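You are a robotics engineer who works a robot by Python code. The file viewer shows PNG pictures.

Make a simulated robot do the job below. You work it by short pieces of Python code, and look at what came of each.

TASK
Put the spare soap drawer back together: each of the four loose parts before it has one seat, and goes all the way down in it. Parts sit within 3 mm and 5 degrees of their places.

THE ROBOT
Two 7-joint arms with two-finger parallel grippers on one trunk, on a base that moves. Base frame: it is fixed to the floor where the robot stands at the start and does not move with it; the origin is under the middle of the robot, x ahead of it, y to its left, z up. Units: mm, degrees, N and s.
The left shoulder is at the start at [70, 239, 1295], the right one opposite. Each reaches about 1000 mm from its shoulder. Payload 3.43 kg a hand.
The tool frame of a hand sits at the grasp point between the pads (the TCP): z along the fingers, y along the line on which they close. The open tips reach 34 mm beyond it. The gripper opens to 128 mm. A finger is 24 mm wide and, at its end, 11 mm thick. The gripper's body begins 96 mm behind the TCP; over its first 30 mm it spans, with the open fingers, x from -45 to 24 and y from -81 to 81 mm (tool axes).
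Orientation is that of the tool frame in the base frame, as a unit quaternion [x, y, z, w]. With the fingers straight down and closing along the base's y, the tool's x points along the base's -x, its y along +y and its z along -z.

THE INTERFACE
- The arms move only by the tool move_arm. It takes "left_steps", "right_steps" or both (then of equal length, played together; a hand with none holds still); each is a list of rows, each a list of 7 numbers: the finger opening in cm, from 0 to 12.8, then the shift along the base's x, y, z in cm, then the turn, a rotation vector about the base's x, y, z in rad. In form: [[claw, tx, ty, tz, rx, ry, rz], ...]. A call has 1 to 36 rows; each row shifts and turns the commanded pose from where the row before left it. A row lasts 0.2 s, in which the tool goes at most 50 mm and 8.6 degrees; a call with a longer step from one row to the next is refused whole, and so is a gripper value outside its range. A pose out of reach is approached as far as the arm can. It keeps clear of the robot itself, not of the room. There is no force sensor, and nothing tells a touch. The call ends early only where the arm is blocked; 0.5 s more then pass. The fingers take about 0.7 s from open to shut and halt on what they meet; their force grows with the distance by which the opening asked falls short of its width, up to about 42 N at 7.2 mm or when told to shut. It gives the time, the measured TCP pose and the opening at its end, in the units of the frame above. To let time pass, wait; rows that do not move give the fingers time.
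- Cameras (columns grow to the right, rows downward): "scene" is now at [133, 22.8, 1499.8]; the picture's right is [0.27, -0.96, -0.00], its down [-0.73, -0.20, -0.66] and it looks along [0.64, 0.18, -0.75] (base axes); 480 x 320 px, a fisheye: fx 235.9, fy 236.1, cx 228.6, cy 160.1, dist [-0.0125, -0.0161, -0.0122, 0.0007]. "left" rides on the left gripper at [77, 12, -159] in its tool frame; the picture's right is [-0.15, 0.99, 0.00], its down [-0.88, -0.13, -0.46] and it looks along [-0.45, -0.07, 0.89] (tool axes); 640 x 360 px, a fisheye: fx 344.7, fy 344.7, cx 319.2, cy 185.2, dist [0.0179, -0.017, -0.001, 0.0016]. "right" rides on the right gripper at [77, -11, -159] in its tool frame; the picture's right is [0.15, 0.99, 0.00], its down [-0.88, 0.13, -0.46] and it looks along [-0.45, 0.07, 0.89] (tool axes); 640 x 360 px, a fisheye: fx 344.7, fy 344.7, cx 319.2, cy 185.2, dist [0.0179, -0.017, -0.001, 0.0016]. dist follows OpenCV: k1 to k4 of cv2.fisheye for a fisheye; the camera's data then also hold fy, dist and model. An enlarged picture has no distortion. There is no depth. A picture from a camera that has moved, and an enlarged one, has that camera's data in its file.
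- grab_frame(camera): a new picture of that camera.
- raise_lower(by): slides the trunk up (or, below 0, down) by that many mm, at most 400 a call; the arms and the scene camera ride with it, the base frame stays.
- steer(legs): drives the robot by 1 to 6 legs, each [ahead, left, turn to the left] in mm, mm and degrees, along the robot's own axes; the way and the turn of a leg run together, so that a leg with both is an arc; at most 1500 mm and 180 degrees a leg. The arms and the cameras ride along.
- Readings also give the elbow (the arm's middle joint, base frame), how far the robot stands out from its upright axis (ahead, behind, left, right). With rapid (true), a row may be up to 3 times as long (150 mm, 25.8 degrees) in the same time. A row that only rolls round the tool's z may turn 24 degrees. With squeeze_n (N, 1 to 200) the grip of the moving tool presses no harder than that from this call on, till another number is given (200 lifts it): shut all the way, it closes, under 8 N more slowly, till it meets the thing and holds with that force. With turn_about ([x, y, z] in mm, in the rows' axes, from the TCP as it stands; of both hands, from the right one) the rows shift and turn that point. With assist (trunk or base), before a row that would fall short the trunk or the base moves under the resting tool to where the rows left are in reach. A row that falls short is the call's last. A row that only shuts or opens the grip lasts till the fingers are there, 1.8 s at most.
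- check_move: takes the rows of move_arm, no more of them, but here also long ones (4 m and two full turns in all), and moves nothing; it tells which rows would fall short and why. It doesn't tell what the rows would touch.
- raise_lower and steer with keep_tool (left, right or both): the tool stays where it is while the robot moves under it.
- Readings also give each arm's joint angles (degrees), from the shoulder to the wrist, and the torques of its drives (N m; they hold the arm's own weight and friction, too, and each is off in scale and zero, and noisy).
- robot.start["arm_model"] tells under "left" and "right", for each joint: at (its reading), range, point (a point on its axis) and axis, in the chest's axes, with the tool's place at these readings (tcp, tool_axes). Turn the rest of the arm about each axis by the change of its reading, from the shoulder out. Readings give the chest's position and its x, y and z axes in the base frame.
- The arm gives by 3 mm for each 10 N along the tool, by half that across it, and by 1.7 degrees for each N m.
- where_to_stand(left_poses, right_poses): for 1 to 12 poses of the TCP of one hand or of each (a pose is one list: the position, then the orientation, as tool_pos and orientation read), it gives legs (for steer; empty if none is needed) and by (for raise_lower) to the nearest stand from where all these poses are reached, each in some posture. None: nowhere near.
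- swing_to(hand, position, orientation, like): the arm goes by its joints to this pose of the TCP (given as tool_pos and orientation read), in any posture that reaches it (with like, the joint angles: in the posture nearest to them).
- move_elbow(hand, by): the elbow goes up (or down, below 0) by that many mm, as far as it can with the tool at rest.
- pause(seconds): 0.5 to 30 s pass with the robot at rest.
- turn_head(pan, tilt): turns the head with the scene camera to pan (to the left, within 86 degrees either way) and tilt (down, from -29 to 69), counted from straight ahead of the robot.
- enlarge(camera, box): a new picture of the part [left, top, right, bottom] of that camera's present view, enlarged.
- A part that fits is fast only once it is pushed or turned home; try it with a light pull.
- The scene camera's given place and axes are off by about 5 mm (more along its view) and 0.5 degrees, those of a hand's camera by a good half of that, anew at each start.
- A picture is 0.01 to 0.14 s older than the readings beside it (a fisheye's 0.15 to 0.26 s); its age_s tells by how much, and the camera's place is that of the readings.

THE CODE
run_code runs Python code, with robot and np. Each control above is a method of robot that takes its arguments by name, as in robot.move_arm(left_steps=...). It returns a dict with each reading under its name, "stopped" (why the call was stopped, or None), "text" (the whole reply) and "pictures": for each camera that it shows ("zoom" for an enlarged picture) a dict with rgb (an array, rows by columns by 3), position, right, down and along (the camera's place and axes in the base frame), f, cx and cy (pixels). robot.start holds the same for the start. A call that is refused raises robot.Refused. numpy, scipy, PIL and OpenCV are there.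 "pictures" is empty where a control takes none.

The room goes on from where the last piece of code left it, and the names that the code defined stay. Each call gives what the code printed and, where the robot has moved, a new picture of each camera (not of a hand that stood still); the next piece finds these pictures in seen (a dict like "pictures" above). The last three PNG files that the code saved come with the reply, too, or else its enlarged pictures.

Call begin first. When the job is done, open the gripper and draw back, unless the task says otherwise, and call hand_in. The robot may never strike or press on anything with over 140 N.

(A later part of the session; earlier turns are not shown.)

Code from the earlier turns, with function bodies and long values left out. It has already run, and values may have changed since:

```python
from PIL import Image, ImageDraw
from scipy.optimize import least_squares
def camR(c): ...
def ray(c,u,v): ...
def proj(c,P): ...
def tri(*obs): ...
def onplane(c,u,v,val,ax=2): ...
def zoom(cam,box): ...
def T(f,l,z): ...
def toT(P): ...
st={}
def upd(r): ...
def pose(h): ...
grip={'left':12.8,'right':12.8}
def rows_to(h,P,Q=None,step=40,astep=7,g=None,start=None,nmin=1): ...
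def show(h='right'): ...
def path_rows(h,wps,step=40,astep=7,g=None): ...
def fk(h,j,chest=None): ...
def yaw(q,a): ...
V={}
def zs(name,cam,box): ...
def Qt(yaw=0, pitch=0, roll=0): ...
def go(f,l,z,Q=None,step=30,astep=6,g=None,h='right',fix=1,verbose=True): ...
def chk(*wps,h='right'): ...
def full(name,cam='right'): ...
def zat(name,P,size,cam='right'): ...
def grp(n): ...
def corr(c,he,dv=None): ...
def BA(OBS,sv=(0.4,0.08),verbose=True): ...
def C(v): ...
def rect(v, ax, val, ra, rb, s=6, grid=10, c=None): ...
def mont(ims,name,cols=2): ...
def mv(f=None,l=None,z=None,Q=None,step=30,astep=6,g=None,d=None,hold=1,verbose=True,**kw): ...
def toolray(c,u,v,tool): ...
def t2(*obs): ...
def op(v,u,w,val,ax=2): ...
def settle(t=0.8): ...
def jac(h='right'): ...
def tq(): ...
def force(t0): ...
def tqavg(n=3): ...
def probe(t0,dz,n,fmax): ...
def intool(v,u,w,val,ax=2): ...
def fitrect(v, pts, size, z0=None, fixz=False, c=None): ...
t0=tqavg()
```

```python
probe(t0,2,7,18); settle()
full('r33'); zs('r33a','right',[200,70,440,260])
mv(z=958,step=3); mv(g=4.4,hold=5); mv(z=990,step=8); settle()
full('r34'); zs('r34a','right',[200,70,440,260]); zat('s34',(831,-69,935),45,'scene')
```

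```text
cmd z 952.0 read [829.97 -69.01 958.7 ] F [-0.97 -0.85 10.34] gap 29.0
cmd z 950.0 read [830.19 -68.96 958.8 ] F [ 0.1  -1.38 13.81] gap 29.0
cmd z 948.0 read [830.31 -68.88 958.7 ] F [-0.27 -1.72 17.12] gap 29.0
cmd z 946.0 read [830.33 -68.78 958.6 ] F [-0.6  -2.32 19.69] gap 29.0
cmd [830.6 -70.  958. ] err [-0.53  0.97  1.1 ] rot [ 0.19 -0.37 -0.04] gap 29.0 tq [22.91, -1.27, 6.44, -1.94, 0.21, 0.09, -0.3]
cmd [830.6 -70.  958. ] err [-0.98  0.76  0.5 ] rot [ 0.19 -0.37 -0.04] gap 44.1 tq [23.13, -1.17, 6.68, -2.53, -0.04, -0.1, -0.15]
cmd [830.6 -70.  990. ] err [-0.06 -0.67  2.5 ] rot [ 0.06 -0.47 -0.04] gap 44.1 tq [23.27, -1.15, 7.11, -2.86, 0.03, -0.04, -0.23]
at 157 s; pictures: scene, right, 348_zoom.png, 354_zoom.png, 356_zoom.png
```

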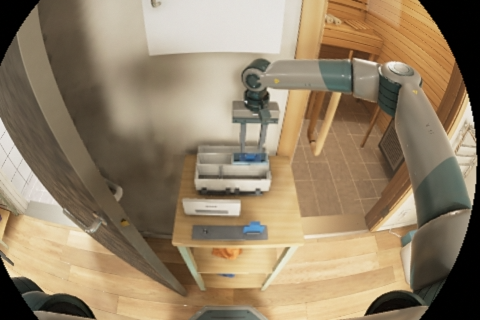

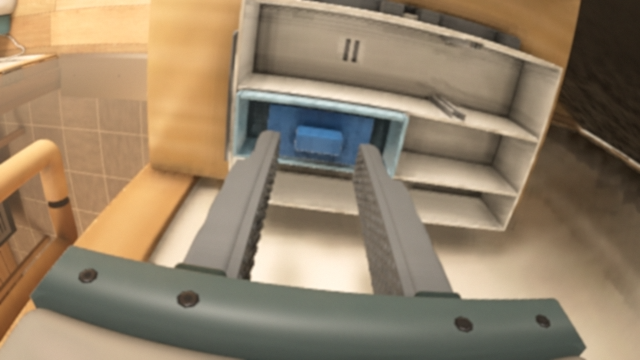

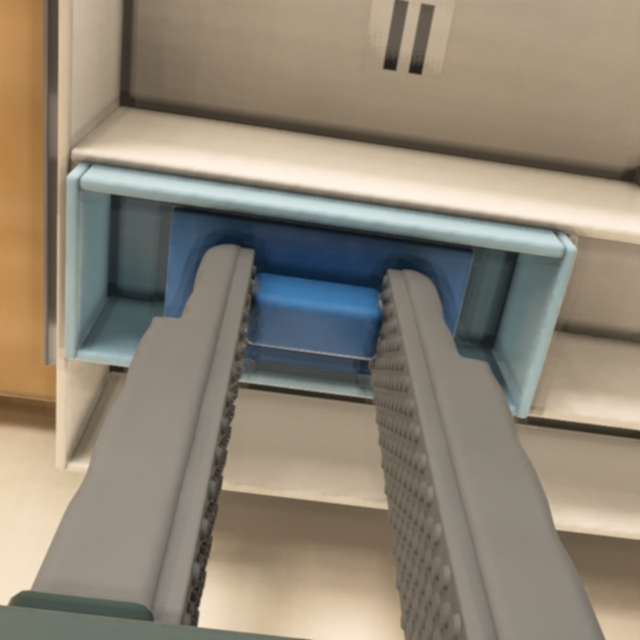

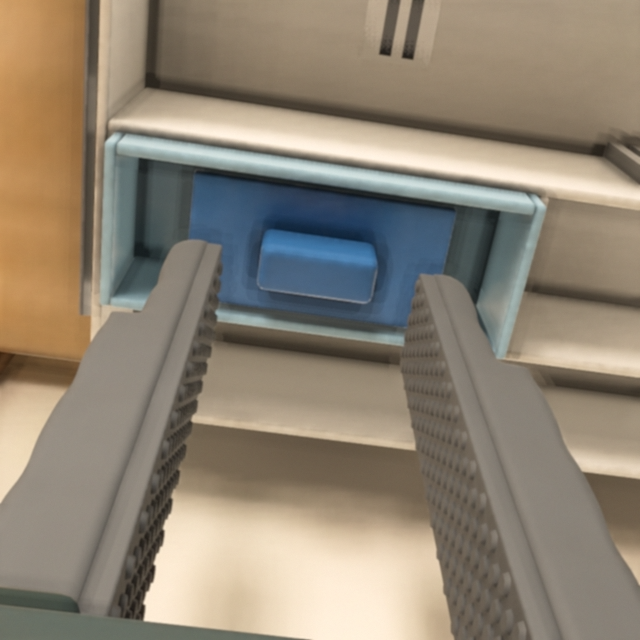

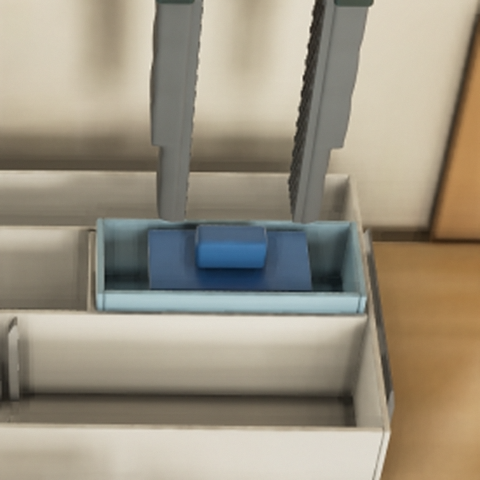

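```python
mv(740,-70,992,step=20); mv(660,-67,995,Qt(-90.7),step=20,g=5.0); mv(588,-67,995,step=20); mv(z=972,step=10); settle()
full('r35'); zs('r35a','right',[240,50,400,210]); zat('s35',(589,-67,900),45,'scene')
```

```text
cmd [740. -70. 992.] err [-1.04 -0.87  2.  ] rot [ 0.06 -0.47 -0.04] gap 44.1 tq [21.44, -1.3, 7.27, -1.86, 0.02, -0.05, -0.26]
cmd [660. -67. 995.] err [-0.09 -1.45  4.  ] rot [-0.32  0.04  0.05] gap 50.0 tq [20.05, -1.64, 6.22, -2.06, 0.03, -0.17, -0.17]
cmd [588. -67. 995.] err [-0.85 -1.19 -0.2 ] rot [-0.32  0.04  0.05] gap 50.0 tq [18.86, -1.27, 6.0, -1.09, 0.03, -0.07, -0.18]
cmd [588. -67. 972.] err [-0.12  0.29  0.9 ] rot [-0.32  0.04  0.05] gap 50.0 tq [18.08, -2.02, 5.77, -0.9, -0.09, -0.06, -0.1]
at 166 s; pictures: scene, right, 364_zoom.png, 366_zoom.png
```

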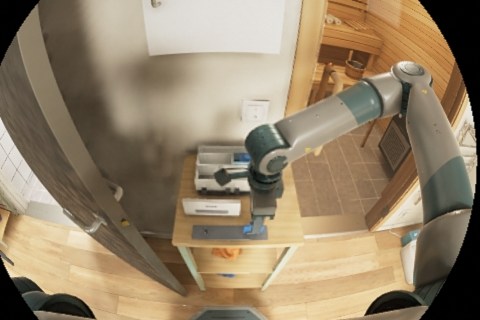

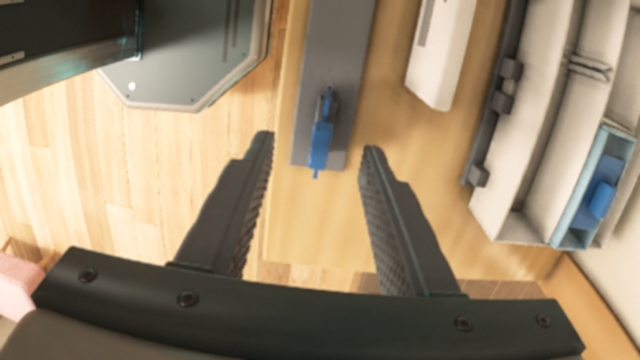

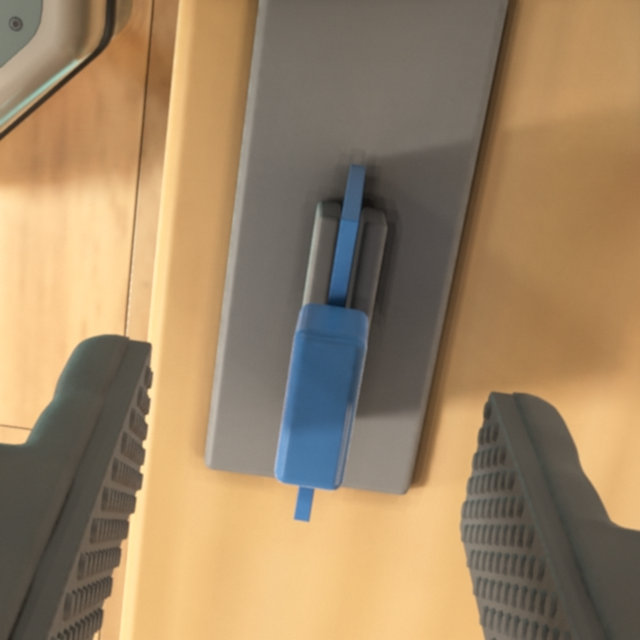

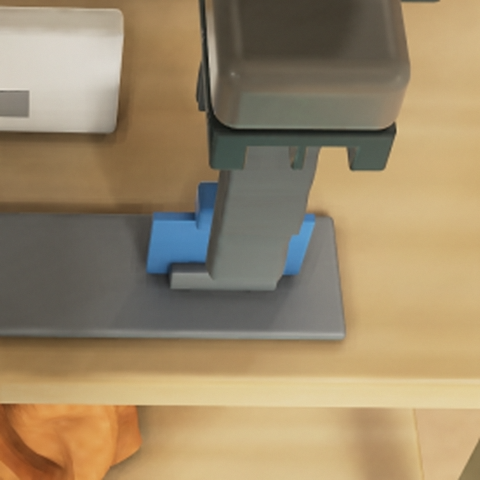

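```python
print(toT(pose('right')[0]))
print('plate top',fitrect('r35a',{(-1,1):(340,220),(1,1):(358,222),(-1,-1):(294,519),(1,-1):(309,521)},(3,57.5),911))
print('plate bottom l',op('r35a',357,165,860.5))
print('tab',fitrect('r35a',{(-1,1):(294,333),(1,1):(366,340),(-1,-1):(274,481),(1,-1):(338,491)},(12,30),927))
mont([rect('r4c',0,593.5,(-30,-105),(940,850),s=8,grid=5),rect('s7',0,586,(-30,-105),(940,850),s=8,grid=5)],'a1.png',2)
```

```text
[587.9  -66.61 973.  ]
plate top (array([589.25, -67.3 , 910.48,  -0.62]), np.float64(0.3))
plate bottom l [592.28 -38.66 860.5 ]
tab (array([589.1 , -74.43, 909.56,  -0.57]), np.float64(2.8))
at 166 s; pictures: a1.png
```

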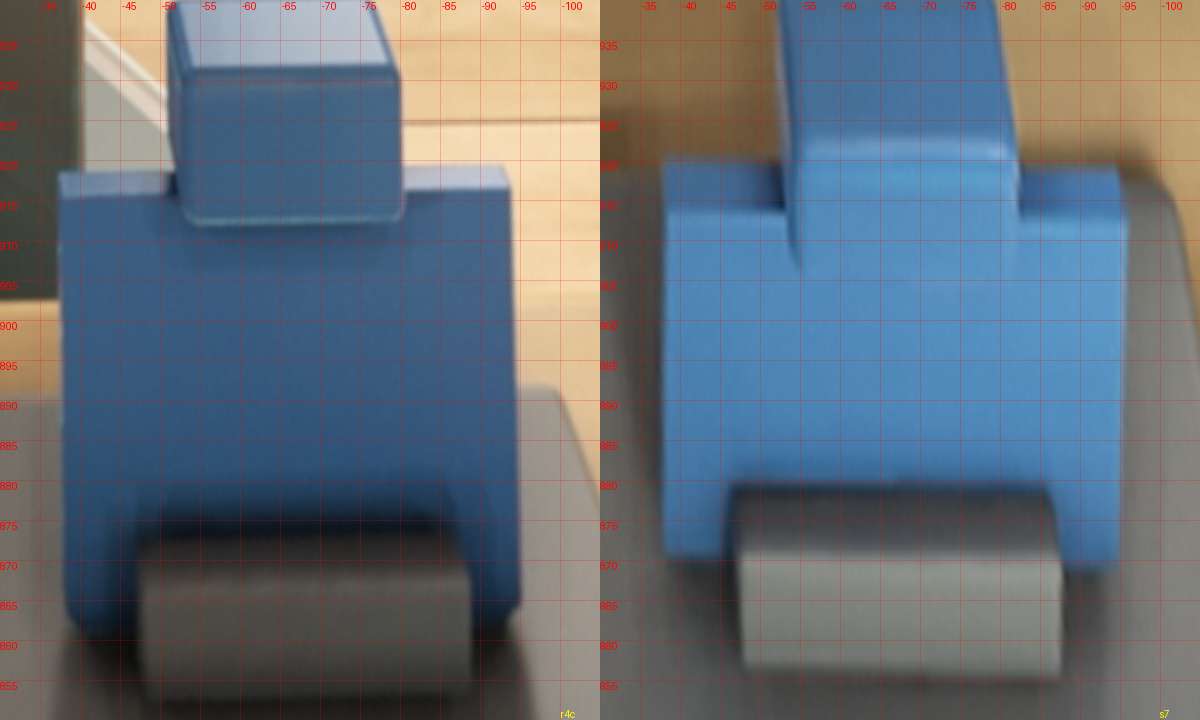

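```python
mv(591.3,-67.2,None,g=3.6,hold=4); mv(z=940,step=8); t0=tqavg()
zs('r36a','right',[240,50,400,210])
r=upd(robot.move_arm(right_steps=[[0,0,0,0,0,0,0]]*2,squeeze_n=20)); grip['right']=0; settle(); print(st['right_finger_gap'],force(t0))
for i in range(4):
    mv(d=(0,0,4),step=2,verbose=False); print(force(t0))
mv(z=985,step=8); settle()
full('r37'); zs('r37a','right',[265,60,375,170]); zat('s37',(589,-67,930),45,'scene')
```

```text
cmd [591.3 -67.2 972. ] err [0.48 0.57 2.  ] rot [-0.54  0.3   0.05] gap 35.7 tq [18.8, -1.68, 5.64, -0.97, 0.04, -0.06, -0.16]
cmd [591.3 -67.2 940. ] err [0.23 0.83 2.5 ] rot [-0.54  0.3   0.05] gap 35.7 tq [18.17, -1.54, 5.45, 0.01, -0.05, -0.13, -0.08]
11.3 [ 2.63  0.33 -1.38]
[ 3.01  0.46 -2.48]
[ 3.24  0.23 -2.  ]
[ 1.65  0.31 -1.57]
[-0.07  0.25 -1.23]
cmd [591.3 -67.2 985. ] err [ 0.17 -0.39  2.5 ] rot [-0.41 -0.04  0.05] gap 11.2 tq [18.94, -1.16, 6.01, -1.47, 0.04, -0.04, -0.2]
at 177 s; pictures: scene, right, 373_zoom.png, 383_zoom.png, 385_zoom.png
```

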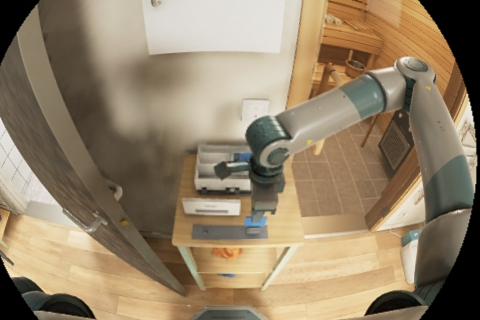

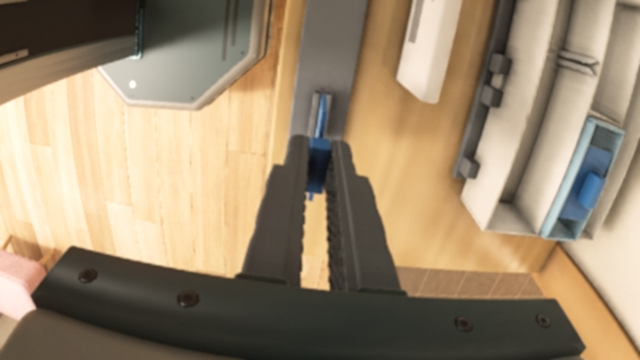

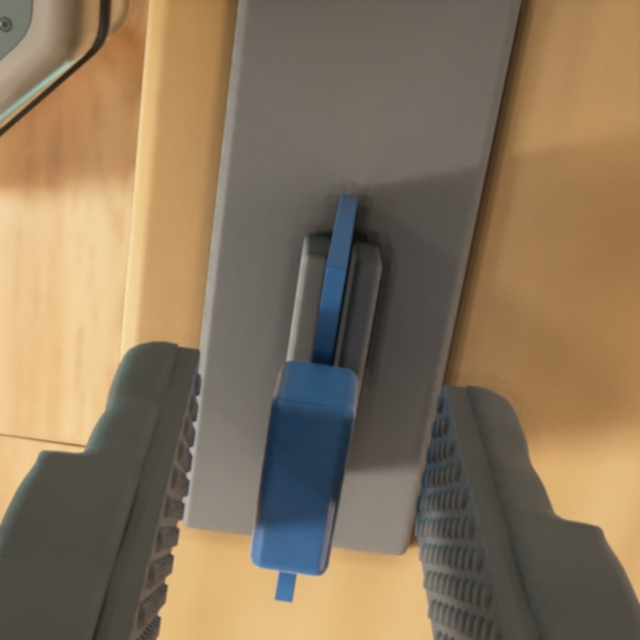

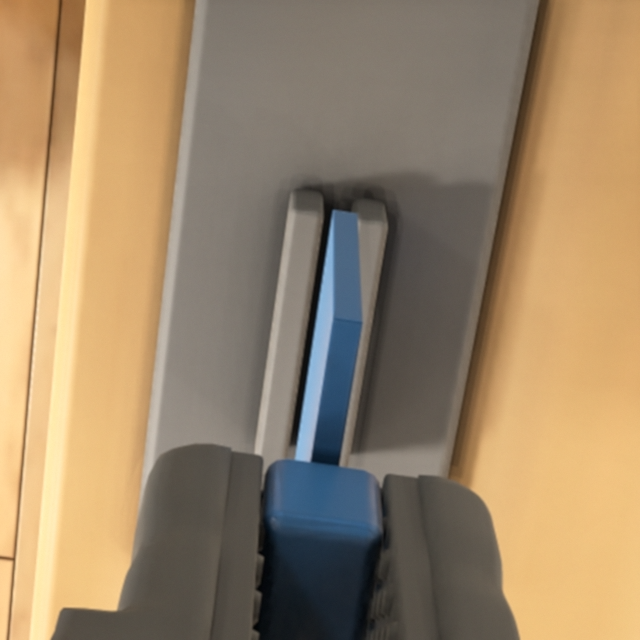

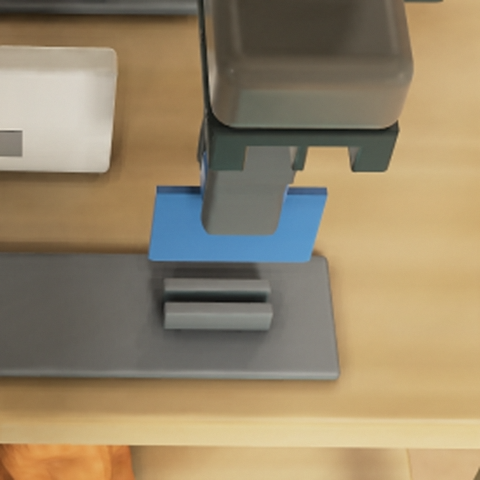

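```python
print(toT(pose('right')[0]))
for n,uv in dict(tl=(157,193),tr=(327,194),bl=(149,260),br=(312,262)).items(): print(n,op('s37',*uv,590,0))
print('top',intool('r37a',348,319.5,31.5),intool('r37a',335,318,31.5),intool('r37a',361,321,31.5))
for zz in (79,81.5): print('bot',intool('r37a',345,211,zz))
mont([rect('s37',0,590,(-30,-105),(970,895),s=9,grid=5)],'a1.png',1)
```

```text
[591.75 -67.75 987.5 ]
tl [590.   -39.78 954.56]
tr [590.   -97.48 953.89]
bl [590.   -39.86 904.93]
br [590.   -98.64 903.36]
top [28.23 -0.26 31.5 ] [28.19 -1.57 31.5 ] [28.27  1.06 31.5 ]
bot [28.82  0.03 79.  ]
bot [28.3   0.15 81.5 ]
at 177 s; pictures: a1.png
```

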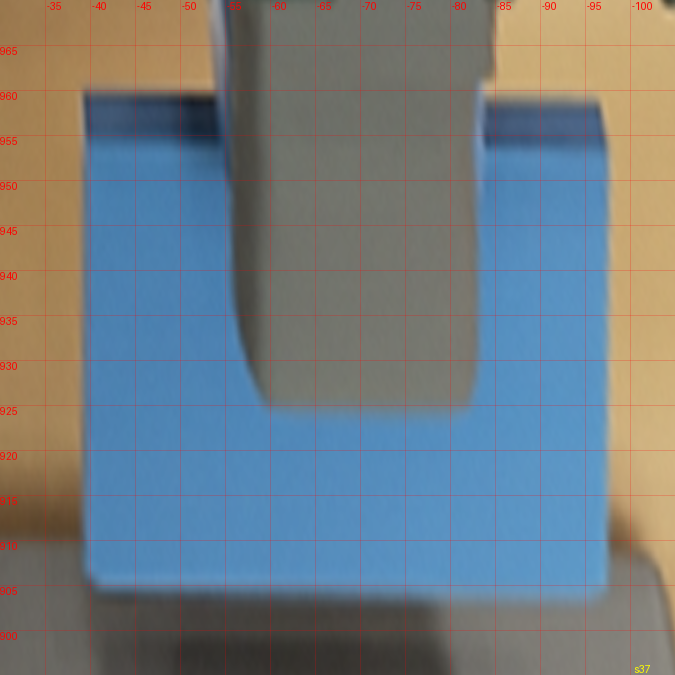

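```python
mv(z=1015,step=15); mv(660,-70,1015,Qt(-0.7),step=15); mv(765,-70,1010,step=20); mv(772,30,1008,step=15); mv(774,30,1006,step=3); settle()
full('r38'); zs('r38a','right',[250,50,400,200]); zs('r38b','right',[285,55,365,135]); zat('s38',(775,30,930),40,'scene')
```

```text
cmd [ 591.3  -67.2 1015. ] err [0.55 1.37 1.4 ] rot [-0.41 -0.04  0.05] gap 11.2 tq [18.87, -1.13, 5.97, -1.65, -0.01, 0.0, -0.21]
cmd [ 660.  -70. 1015.] err [0.54 0.19 1.5 ] rot [-0.34  0.04 -0.15] gap 11.2 tq [19.18, -2.21, 6.32, -2.25, -0.06, -0.03, -0.21]
cmd [ 765.  -70. 1010.] err [-2.18 -0.26  0.3 ] rot [ 0.08 -0.35  0.31] gap 11.2 tq [22.25, -1.16, 6.67, -2.78, -0.08, -0.12, -0.17]
cmd [ 772.   30. 1008.] err [ 1.34 -1.57  1.1 ] rot [ 0.08 -0.35  0.31] gap 11.2 tq [22.58, -0.58, 6.72, -2.6, -0.09, -0.17, -0.07]
cmd [ 774.   30. 1006.] err [ 1.42 -1.41  2.4 ] rot [-0.03 -0.23  0.31] gap 11.2 tq [22.61, -0.19, 6.67, -2.83, -0.1, -0.04, -0.07]
at 187 s; pictures: scene, right, 394_zoom.png, 395_zoom.png, 397_zoom.png
```

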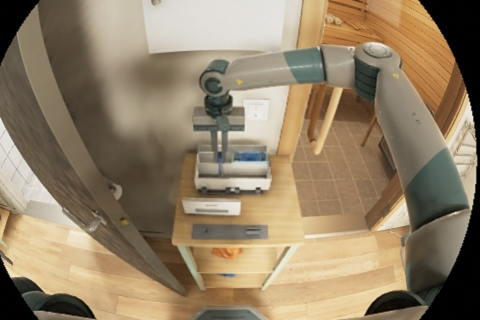

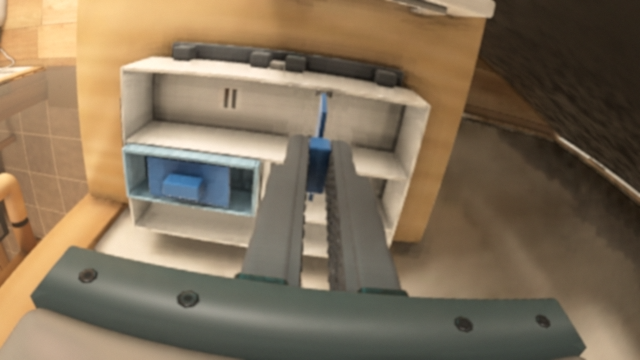

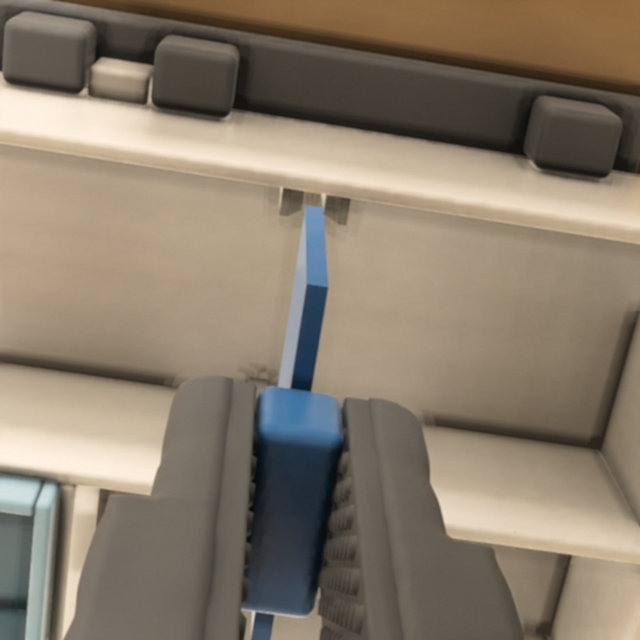

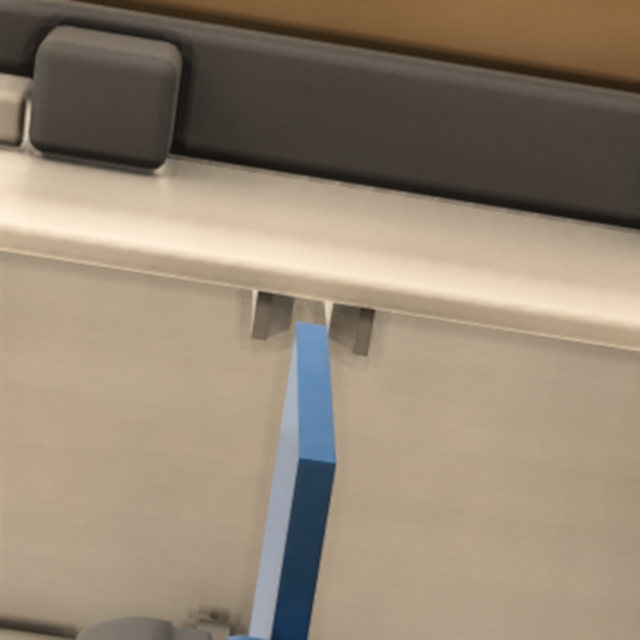

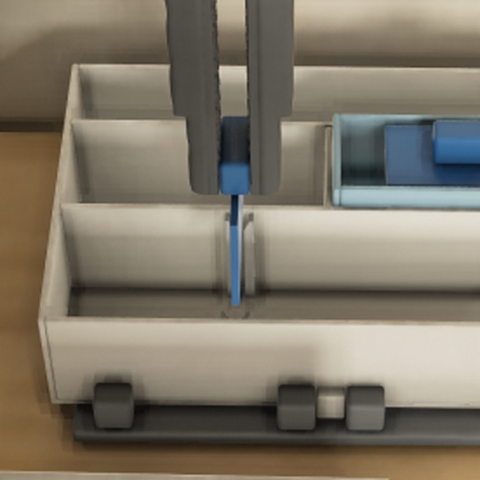

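```python
def divlook(n):
    full('r%d'%n); zs('r%da'%n,'right',[250,50,400,200]); zs('r%db'%n,'right',[285,55,365,135]); zat('s%d'%n,(775,30,930),40,'scene')
    mont([rect('r%db'%n,2,920.3,(45,15),(765,735),s=16,grid=2),rect('s%d'%n,2,920.3,(45,15),(765,735),s=16,grid=2)],'a1.png',2)
n=38
mont([rect('r%db'%n,2,920.3,(45,15),(765,735),s=16,grid=2),rect('s%d'%n,2,920.3,(45,15),(765,735),s=16,grid=2)],'a1.png',2)
print(toT(C('r38b')['position']),toT(C('s38')['position']))
print(t2(('r38b',311,324),('s38',236,305)))
mont([rect('s38',2,920.3,(50,10),(830,735),s=10,grid=5)],'a2.png',1)
```

```text
[ 695.43   20.08 1165.31] [ 296.67    9.05 1502.86]
(array([746.12,  30.49, 929.05]), [0.35, 0.35])
at 187 s; pictures: a1.png, a2.png
```

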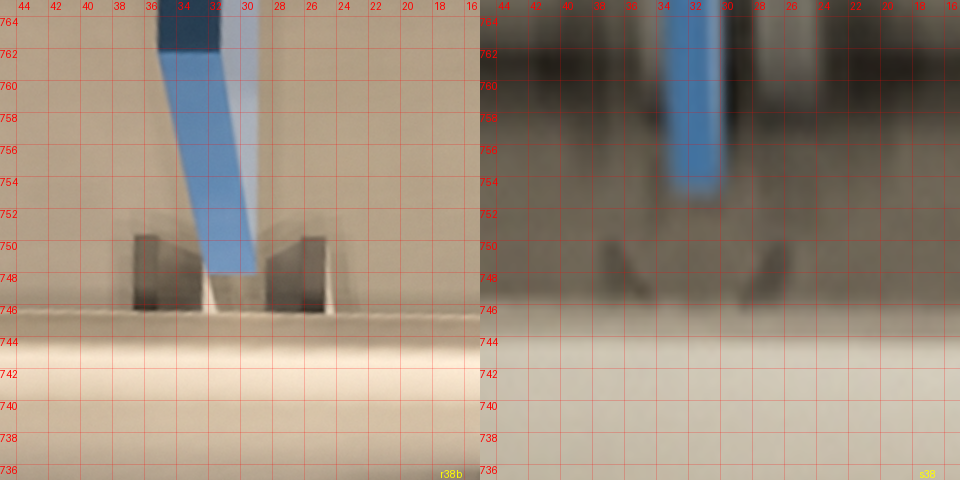

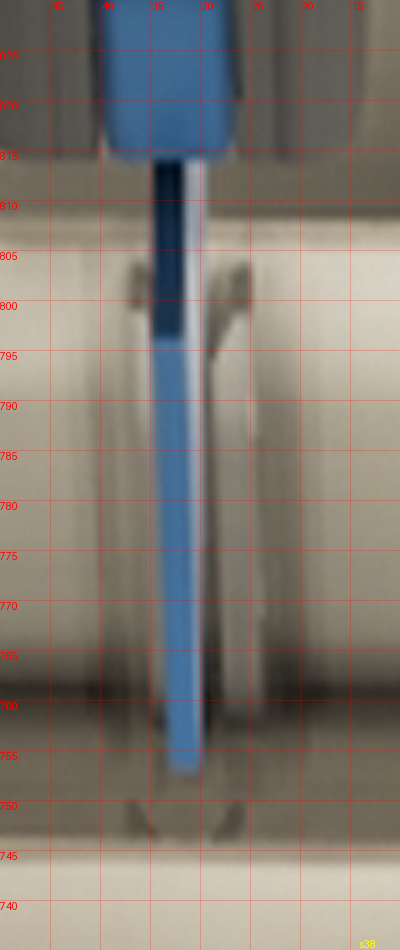

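```python
t0=tqavg(); probe(t0,2,10,3.5); settle()
divlook(39); Image.fromarray(V['r39a']['rgb']).save('a2.png'); Image.fromarray(V['s39']['rgb']).save('a3.png')
```

```text
cmd z 1004.0 read [ 775.64   29.16 1005.8 ] F [-0.11  0.06  0.49] gap 11.2
cmd z 1002.0 read [ 775.57   29.28 1004.9 ] F [ 0.   -0.14  0.63] gap 11.2
cmd z 1000.0 read [ 773.84   30.26 1000.6 ] F [-0.22  0.15  0.19] gap 11.2
cmd z 998.0 read [774.46  29.82 998.  ] F [ 0.03 -0.14  0.17] gap 11.2
cmd z 996.0 read [775.09  29.89 998.5 ] F [ 0.1  -0.27  0.17] gap 11.2
cmd z 994.0 read [775.2   29.97 996.1 ] F [ 0.22 -0.11 -0.02] gap 11.2
cmd z 992.0 read [774.9   28.09 992.2 ] F [ 0.07 -0.24  0.24] gap 11.2
cmd z 990.0 read [774.54  28.78 990.7 ] F [ 0.23 -0.51  0.28] gap 11.2
cmd z 988.0 read [774.25  30.28 988.3 ] F [ 0.15 -0.3  -0.03] gap 11.2
cmd z 986.0 read [774.82  30.56 987.1 ] F [ 0.03 -1.28 -0.29] gap 11.2
at 197 s; pictures: scene, right, a1.png, a2.png, a3.png
```

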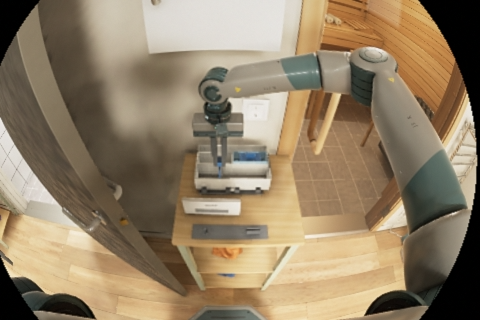

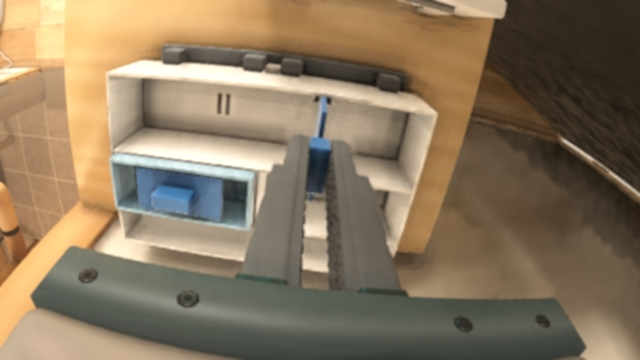

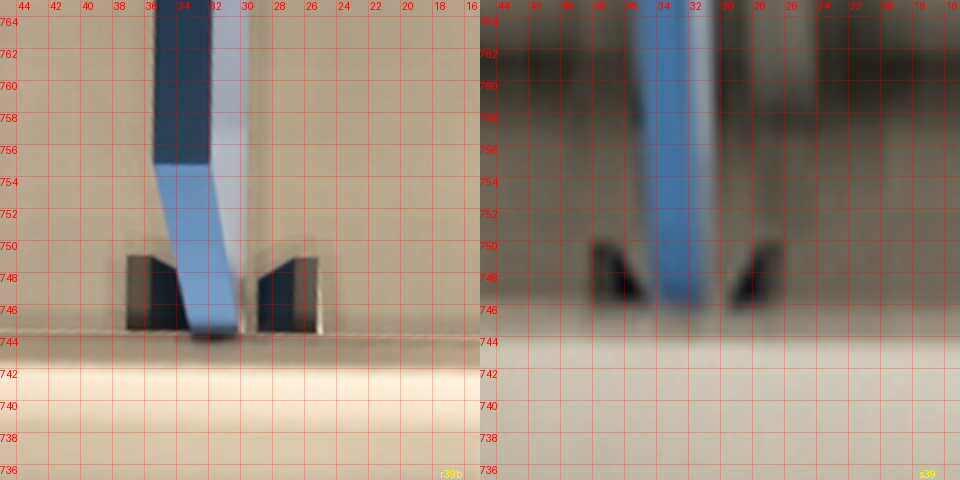

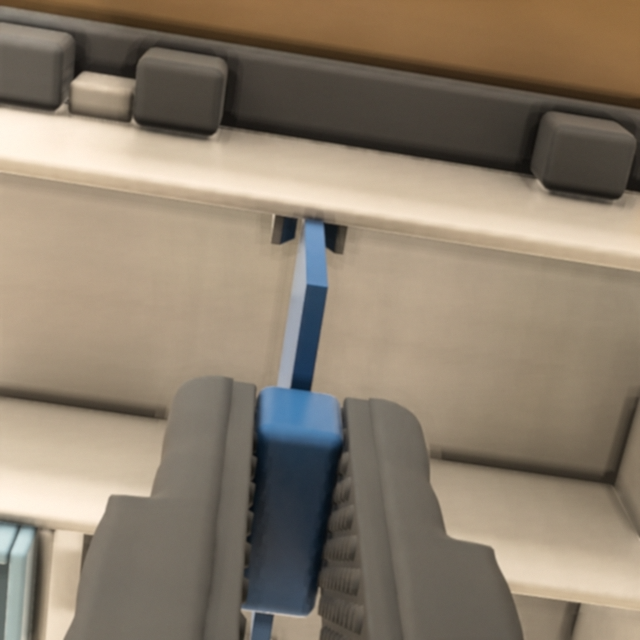

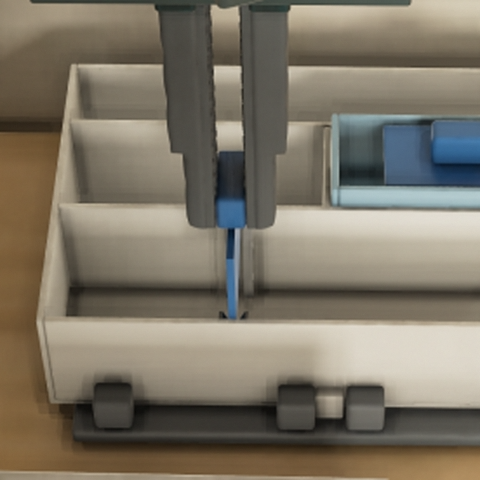

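```python
mv(d=(0,-0.4,0),verbose=False)
probe(t0,4,9,5); probe(t0,1.5,10,7); settle()
full('r40'); zs('r40a','right',[250,50,400,200]); zat('s40',(775,30,920),40,'scene')
```

```text
cmd z 982.0 read [773.41  30.66 982.8 ] F [ 0.41 -0.28  0.27] gap 11.2
cmd z 978.0 read [773.8   29.14 978.8 ] F [0.37 0.28 0.04] gap 11.2
cmd z 974.0 read [773.84  28.83 974.5 ] F [-0.25 -0.15  0.99] gap 11.2
cmd z 970.0 read [774.7   30.49 970.2 ] F [ 0.51  0.08 -0.11] gap 11.2
cmd z 966.0 read [774.21  28.65 966.5 ] F [ 0.2  -0.33  0.65] gap 11.2
cmd z 962.0 read [774.22  29.67 963.4 ] F [ 0.14 -0.14  0.32] gap 11.2
cmd z 958.0 read [774.29  29.04 960.1 ] F [ 0.02 -0.1   0.72] gap 11.2
cmd z 954.0 read [773.86  28.93 954.9 ] F [-0.07 -0.27  0.83] gap 11.2
cmd z 950.0 read [773.26  29.47 951.5 ] F [ 0.18 -0.27  0.72] gap 11.2
cmd z 948.5 read [774.1   29.59 949.1 ] F [ 0.67 -0.12  0.33] gap 11.2
cmd z 947.0 read [775.27  29.34 947.8 ] F [ 0.55 -0.03  0.01] gap 11.2
cmd z 945.5 read [775.18  29.36 947.6 ] F [ 0.5  -0.19  1.2 ] gap 11.2
cmd z 944.0 read [775.18  29.36 947.5 ] F [ 0.5  -0.08  3.8 ] gap 11.2
cmd z 942.5 read [775.18  29.36 947.5 ] F [-0.03 -0.65  7.38] gap 11.2
at 208 s; pictures: scene, right, 436_zoom.png, 438_zoom.png
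```

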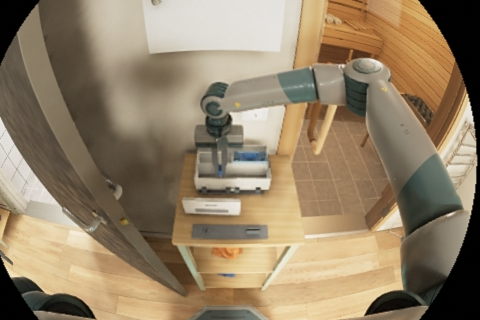

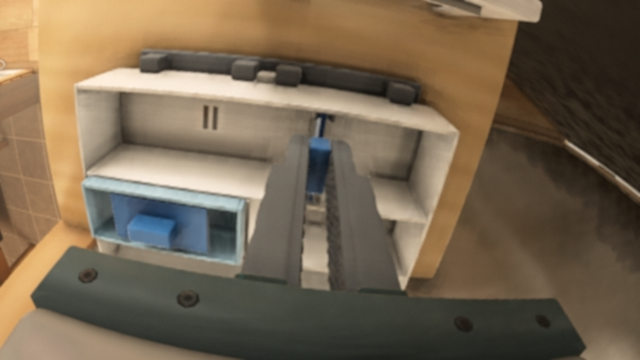

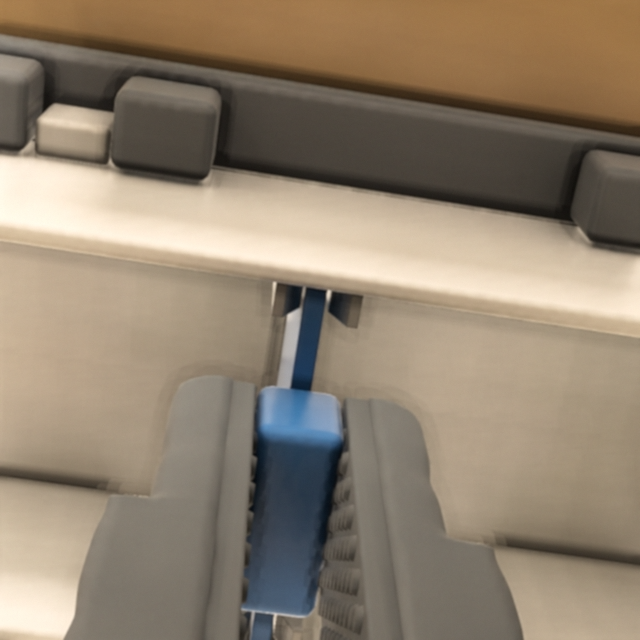

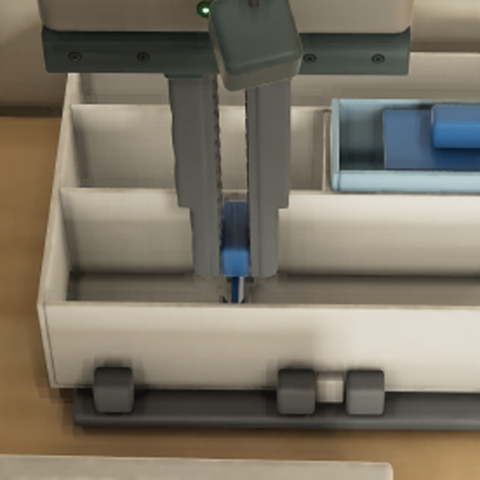

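```python
probe(t0,2,6,17); mv(z=945.5,step=3); mv(g=3.0,hold=5); mv(z=990,step=8)
mv(785,-20,990,g=12.8,step=15,hold=4); settle()
full('r41'); zs('r41a','right',[330,40,490,200]); zat('s41',(775,30,900),40,'scene')
```

```text
cmd z 940.5 read [775.32  29.54 947.5 ] F [-0.66 -1.04 11.08] gap 11.2
cmd z 938.5 read [775.36  29.73 947.4 ] F [-0.72 -1.22 12.97] gap 11.2
cmd z 936.5 read [773.22  29.78 946.  ] F [-1.28 -1.39 16.  ] gap 11.2
cmd z 934.5 read [773.3   30.17 945.8 ] F [-1.23 -1.86 19.39] gap 11.2
cmd [774.   29.6 945.5] err [-0.37 -0.32  0.5 ] rot [ 0.2  -0.25  0.19] gap 11.2 tq [21.79, -0.2, 5.64, -2.43, -0.15, 0.15, -0.07]
cmd [774.   29.6 945.5] err [ 0.89 -1.1   1.7 ] rot [ 0.2  -0.25  0.19] gap 29.9 tq [22.58, -1.4, 6.74, -2.35, -0.03, -0.07, -0.15]
cmd [774.   29.6 990. ] err [0.44 0.63 1.6 ] rot [ 0.2  -0.25  0.19] gap 29.9 tq [23.17, -1.22, 6.7, -2.65, 0.03, -0.16, -0.17]
cmd [785. -20. 990.] err [ 0.1  -0.22  1.8 ] rot [ 0.09 -0.24  0.19] gap 127.9 tq [22.94, -1.16, 6.95, -2.77, -0.06, -0.06, -0.15]
at 218 s; pictures: scene, right, 450_zoom.png, 452_zoom.png
```

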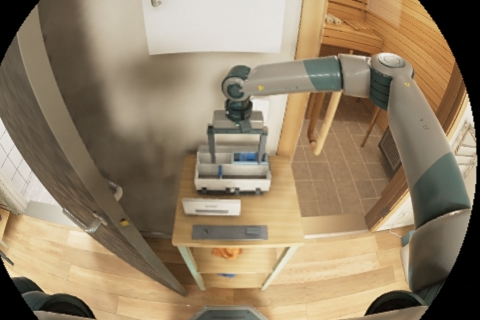

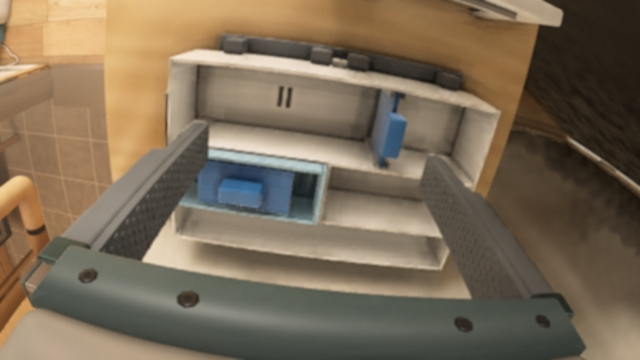

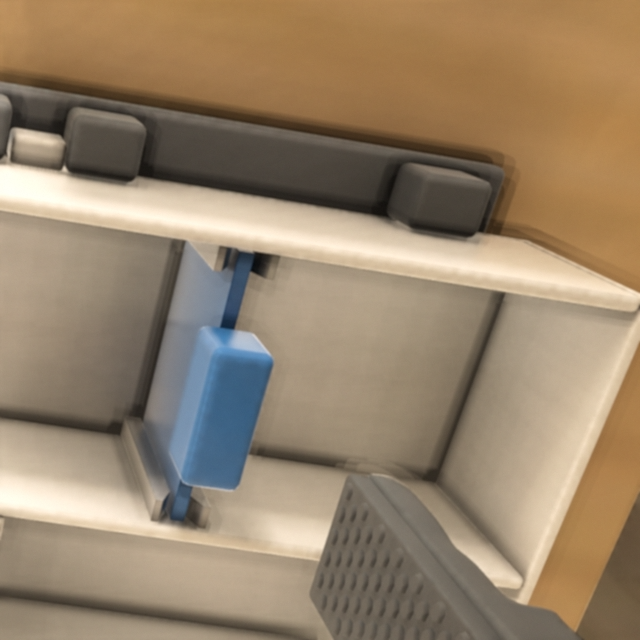

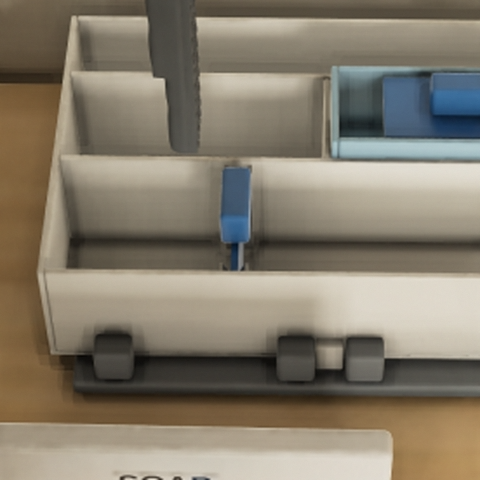

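```python
mv(760,20,1000,Qt(-90),step=15); mv(765,50,1000,step=15); settle()
full('r42'); zat('r42a',(675,80,900),230); zat('r42b',(678,125,885),100); zat('r42c',(678,35,885),100)
```

```text
cmd [ 760.   20. 1000.] err [-0.17  0.28  1.4 ] rot [-0.23  0.11 -0.01] gap 127.9 tq [22.6, -0.4, 6.46, -3.4, 0.07, -0.02, -0.08]
cmd [ 765.   50. 1000.] err [-0.82 -0.38  1.4 ] rot [-0.47  0.21  0.08] gap 127.9 tq [22.93, -0.46, 6.68, -3.56, -0.11, -0.12, -0.14]
at 223 s; pictures: scene, right, 459_zoom.png, 461_zoom.png, 463_zoom.png
```

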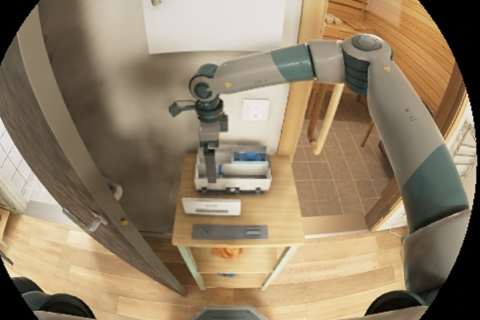

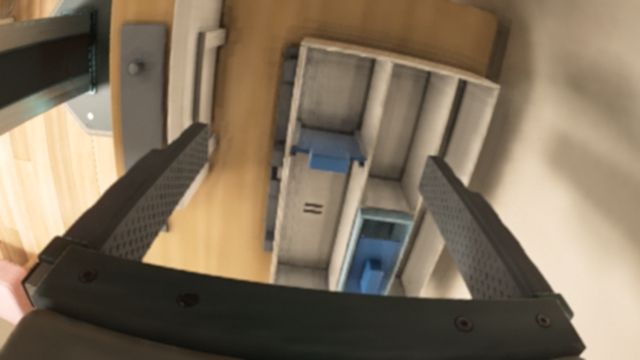

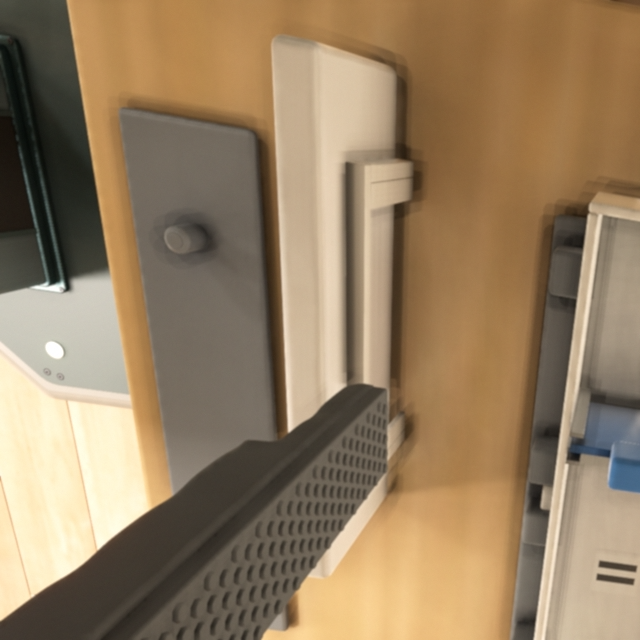

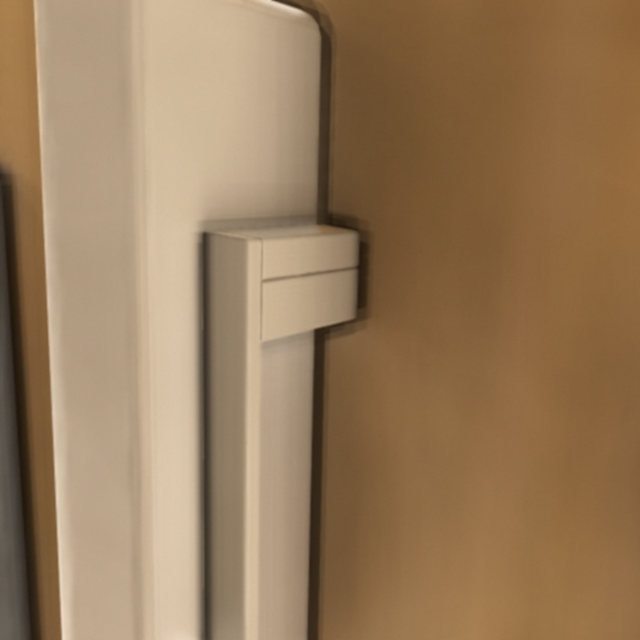

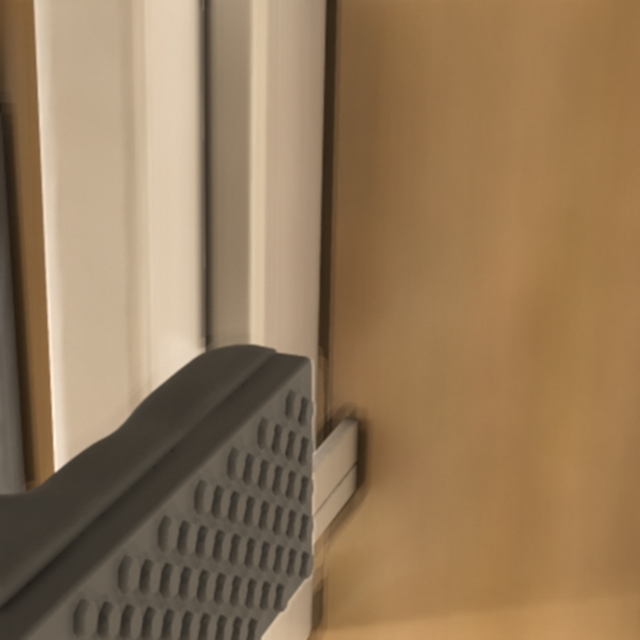

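```python
mv(725,80,1000,Qt(-180,0),step=15); settle()
full('r43'); zat('r43a',(675,80,900),260); zat('r43b',(678,125,885),100); zat('r43c',(678,35,885),100)
```

```text
cmd [ 725.   80. 1000.] err [ 1.2  -0.97  1.4 ] rot [-0.31  0.38  0.19] gap 127.9 tq [20.94, 0.28, 5.91, -4.5, -0.04, 0.02, -0.22]
at 227 s; pictures: scene, right, 469_zoom.png, 471_zoom.png, 473_zoom.png
```

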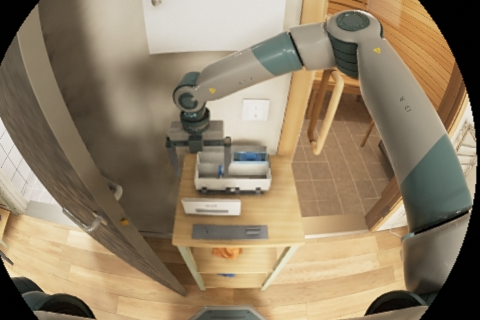

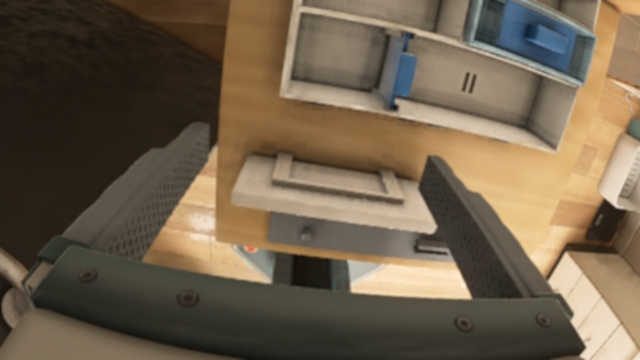

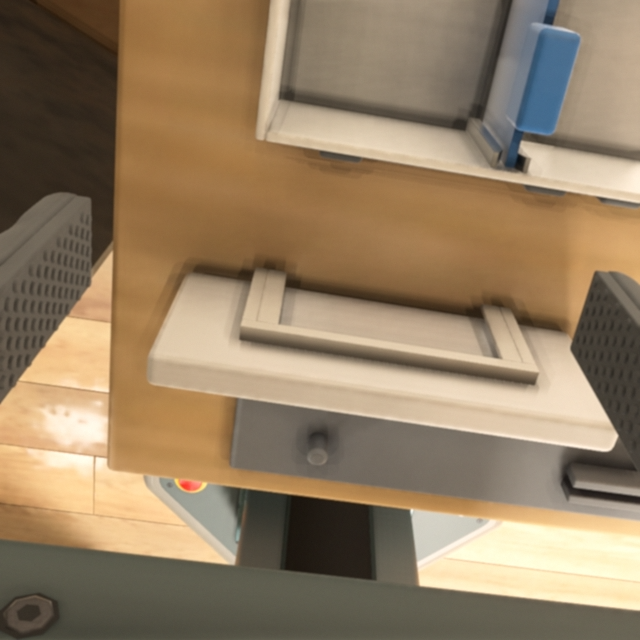

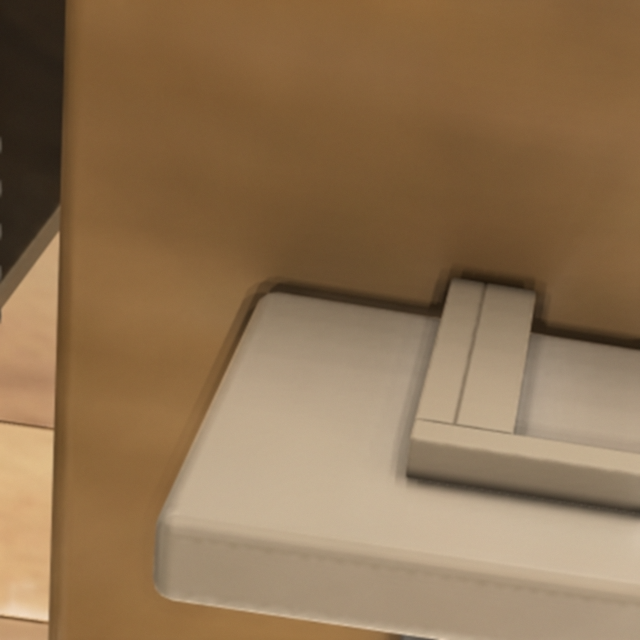

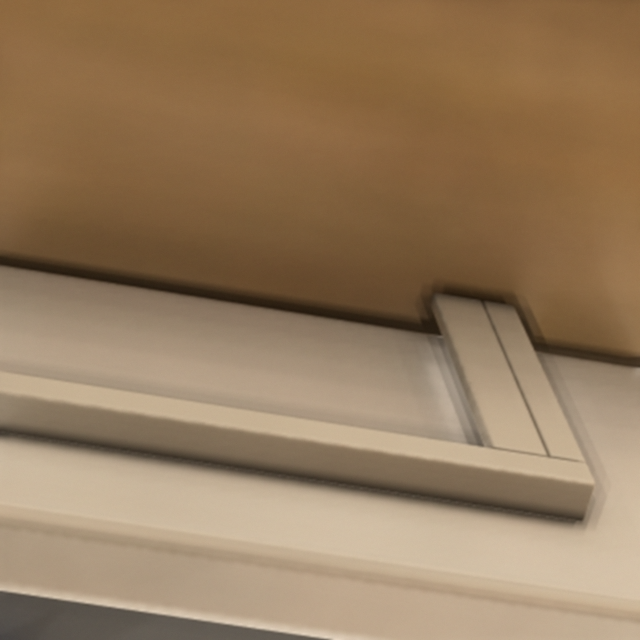

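```python
show()
mv(668,82,995,Qt(-90),step=15); settle(); show()
full('r44'); zs('r44a','right',[210,20,450,260]); zs('r44b','right',[280,15,380,115]); zat('s44',(670,80,900),75,'scene')
```

```text
right T [ 726.12   79.15 1001.2 ] x [ 1.    0.   -0.01] z [-0.01 -0.01 -1.  ] gap 127.9 elbowT [ 656.53 -213.98 1395.  ] j [106.2, 0.9, -120.1, 92.5, -72.6, 60.9, 82.7] stopped None
cmd [668.  82. 995.] err [0.41 1.75 2.2 ] rot [-0.38  0.28  0.4 ] gap 127.9 tq [20.05, 0.3, 6.68, -2.78, -0.03, 0.01, -0.21]
right T [668.31  83.77 997.  ] x [-0.    1.   -0.01] z [-0.   -0.01 -1.  ] gap 127.9 elbowT [ 664.47 -227.54 1373.5 ] j [103.2, 2.9, -114.0, 102.5, -81.0, 65.1, 5.1] stopped None
at 232 s; pictures: scene, right, 478_zoom.png, 479_zoom.png, 481_zoom.png
```

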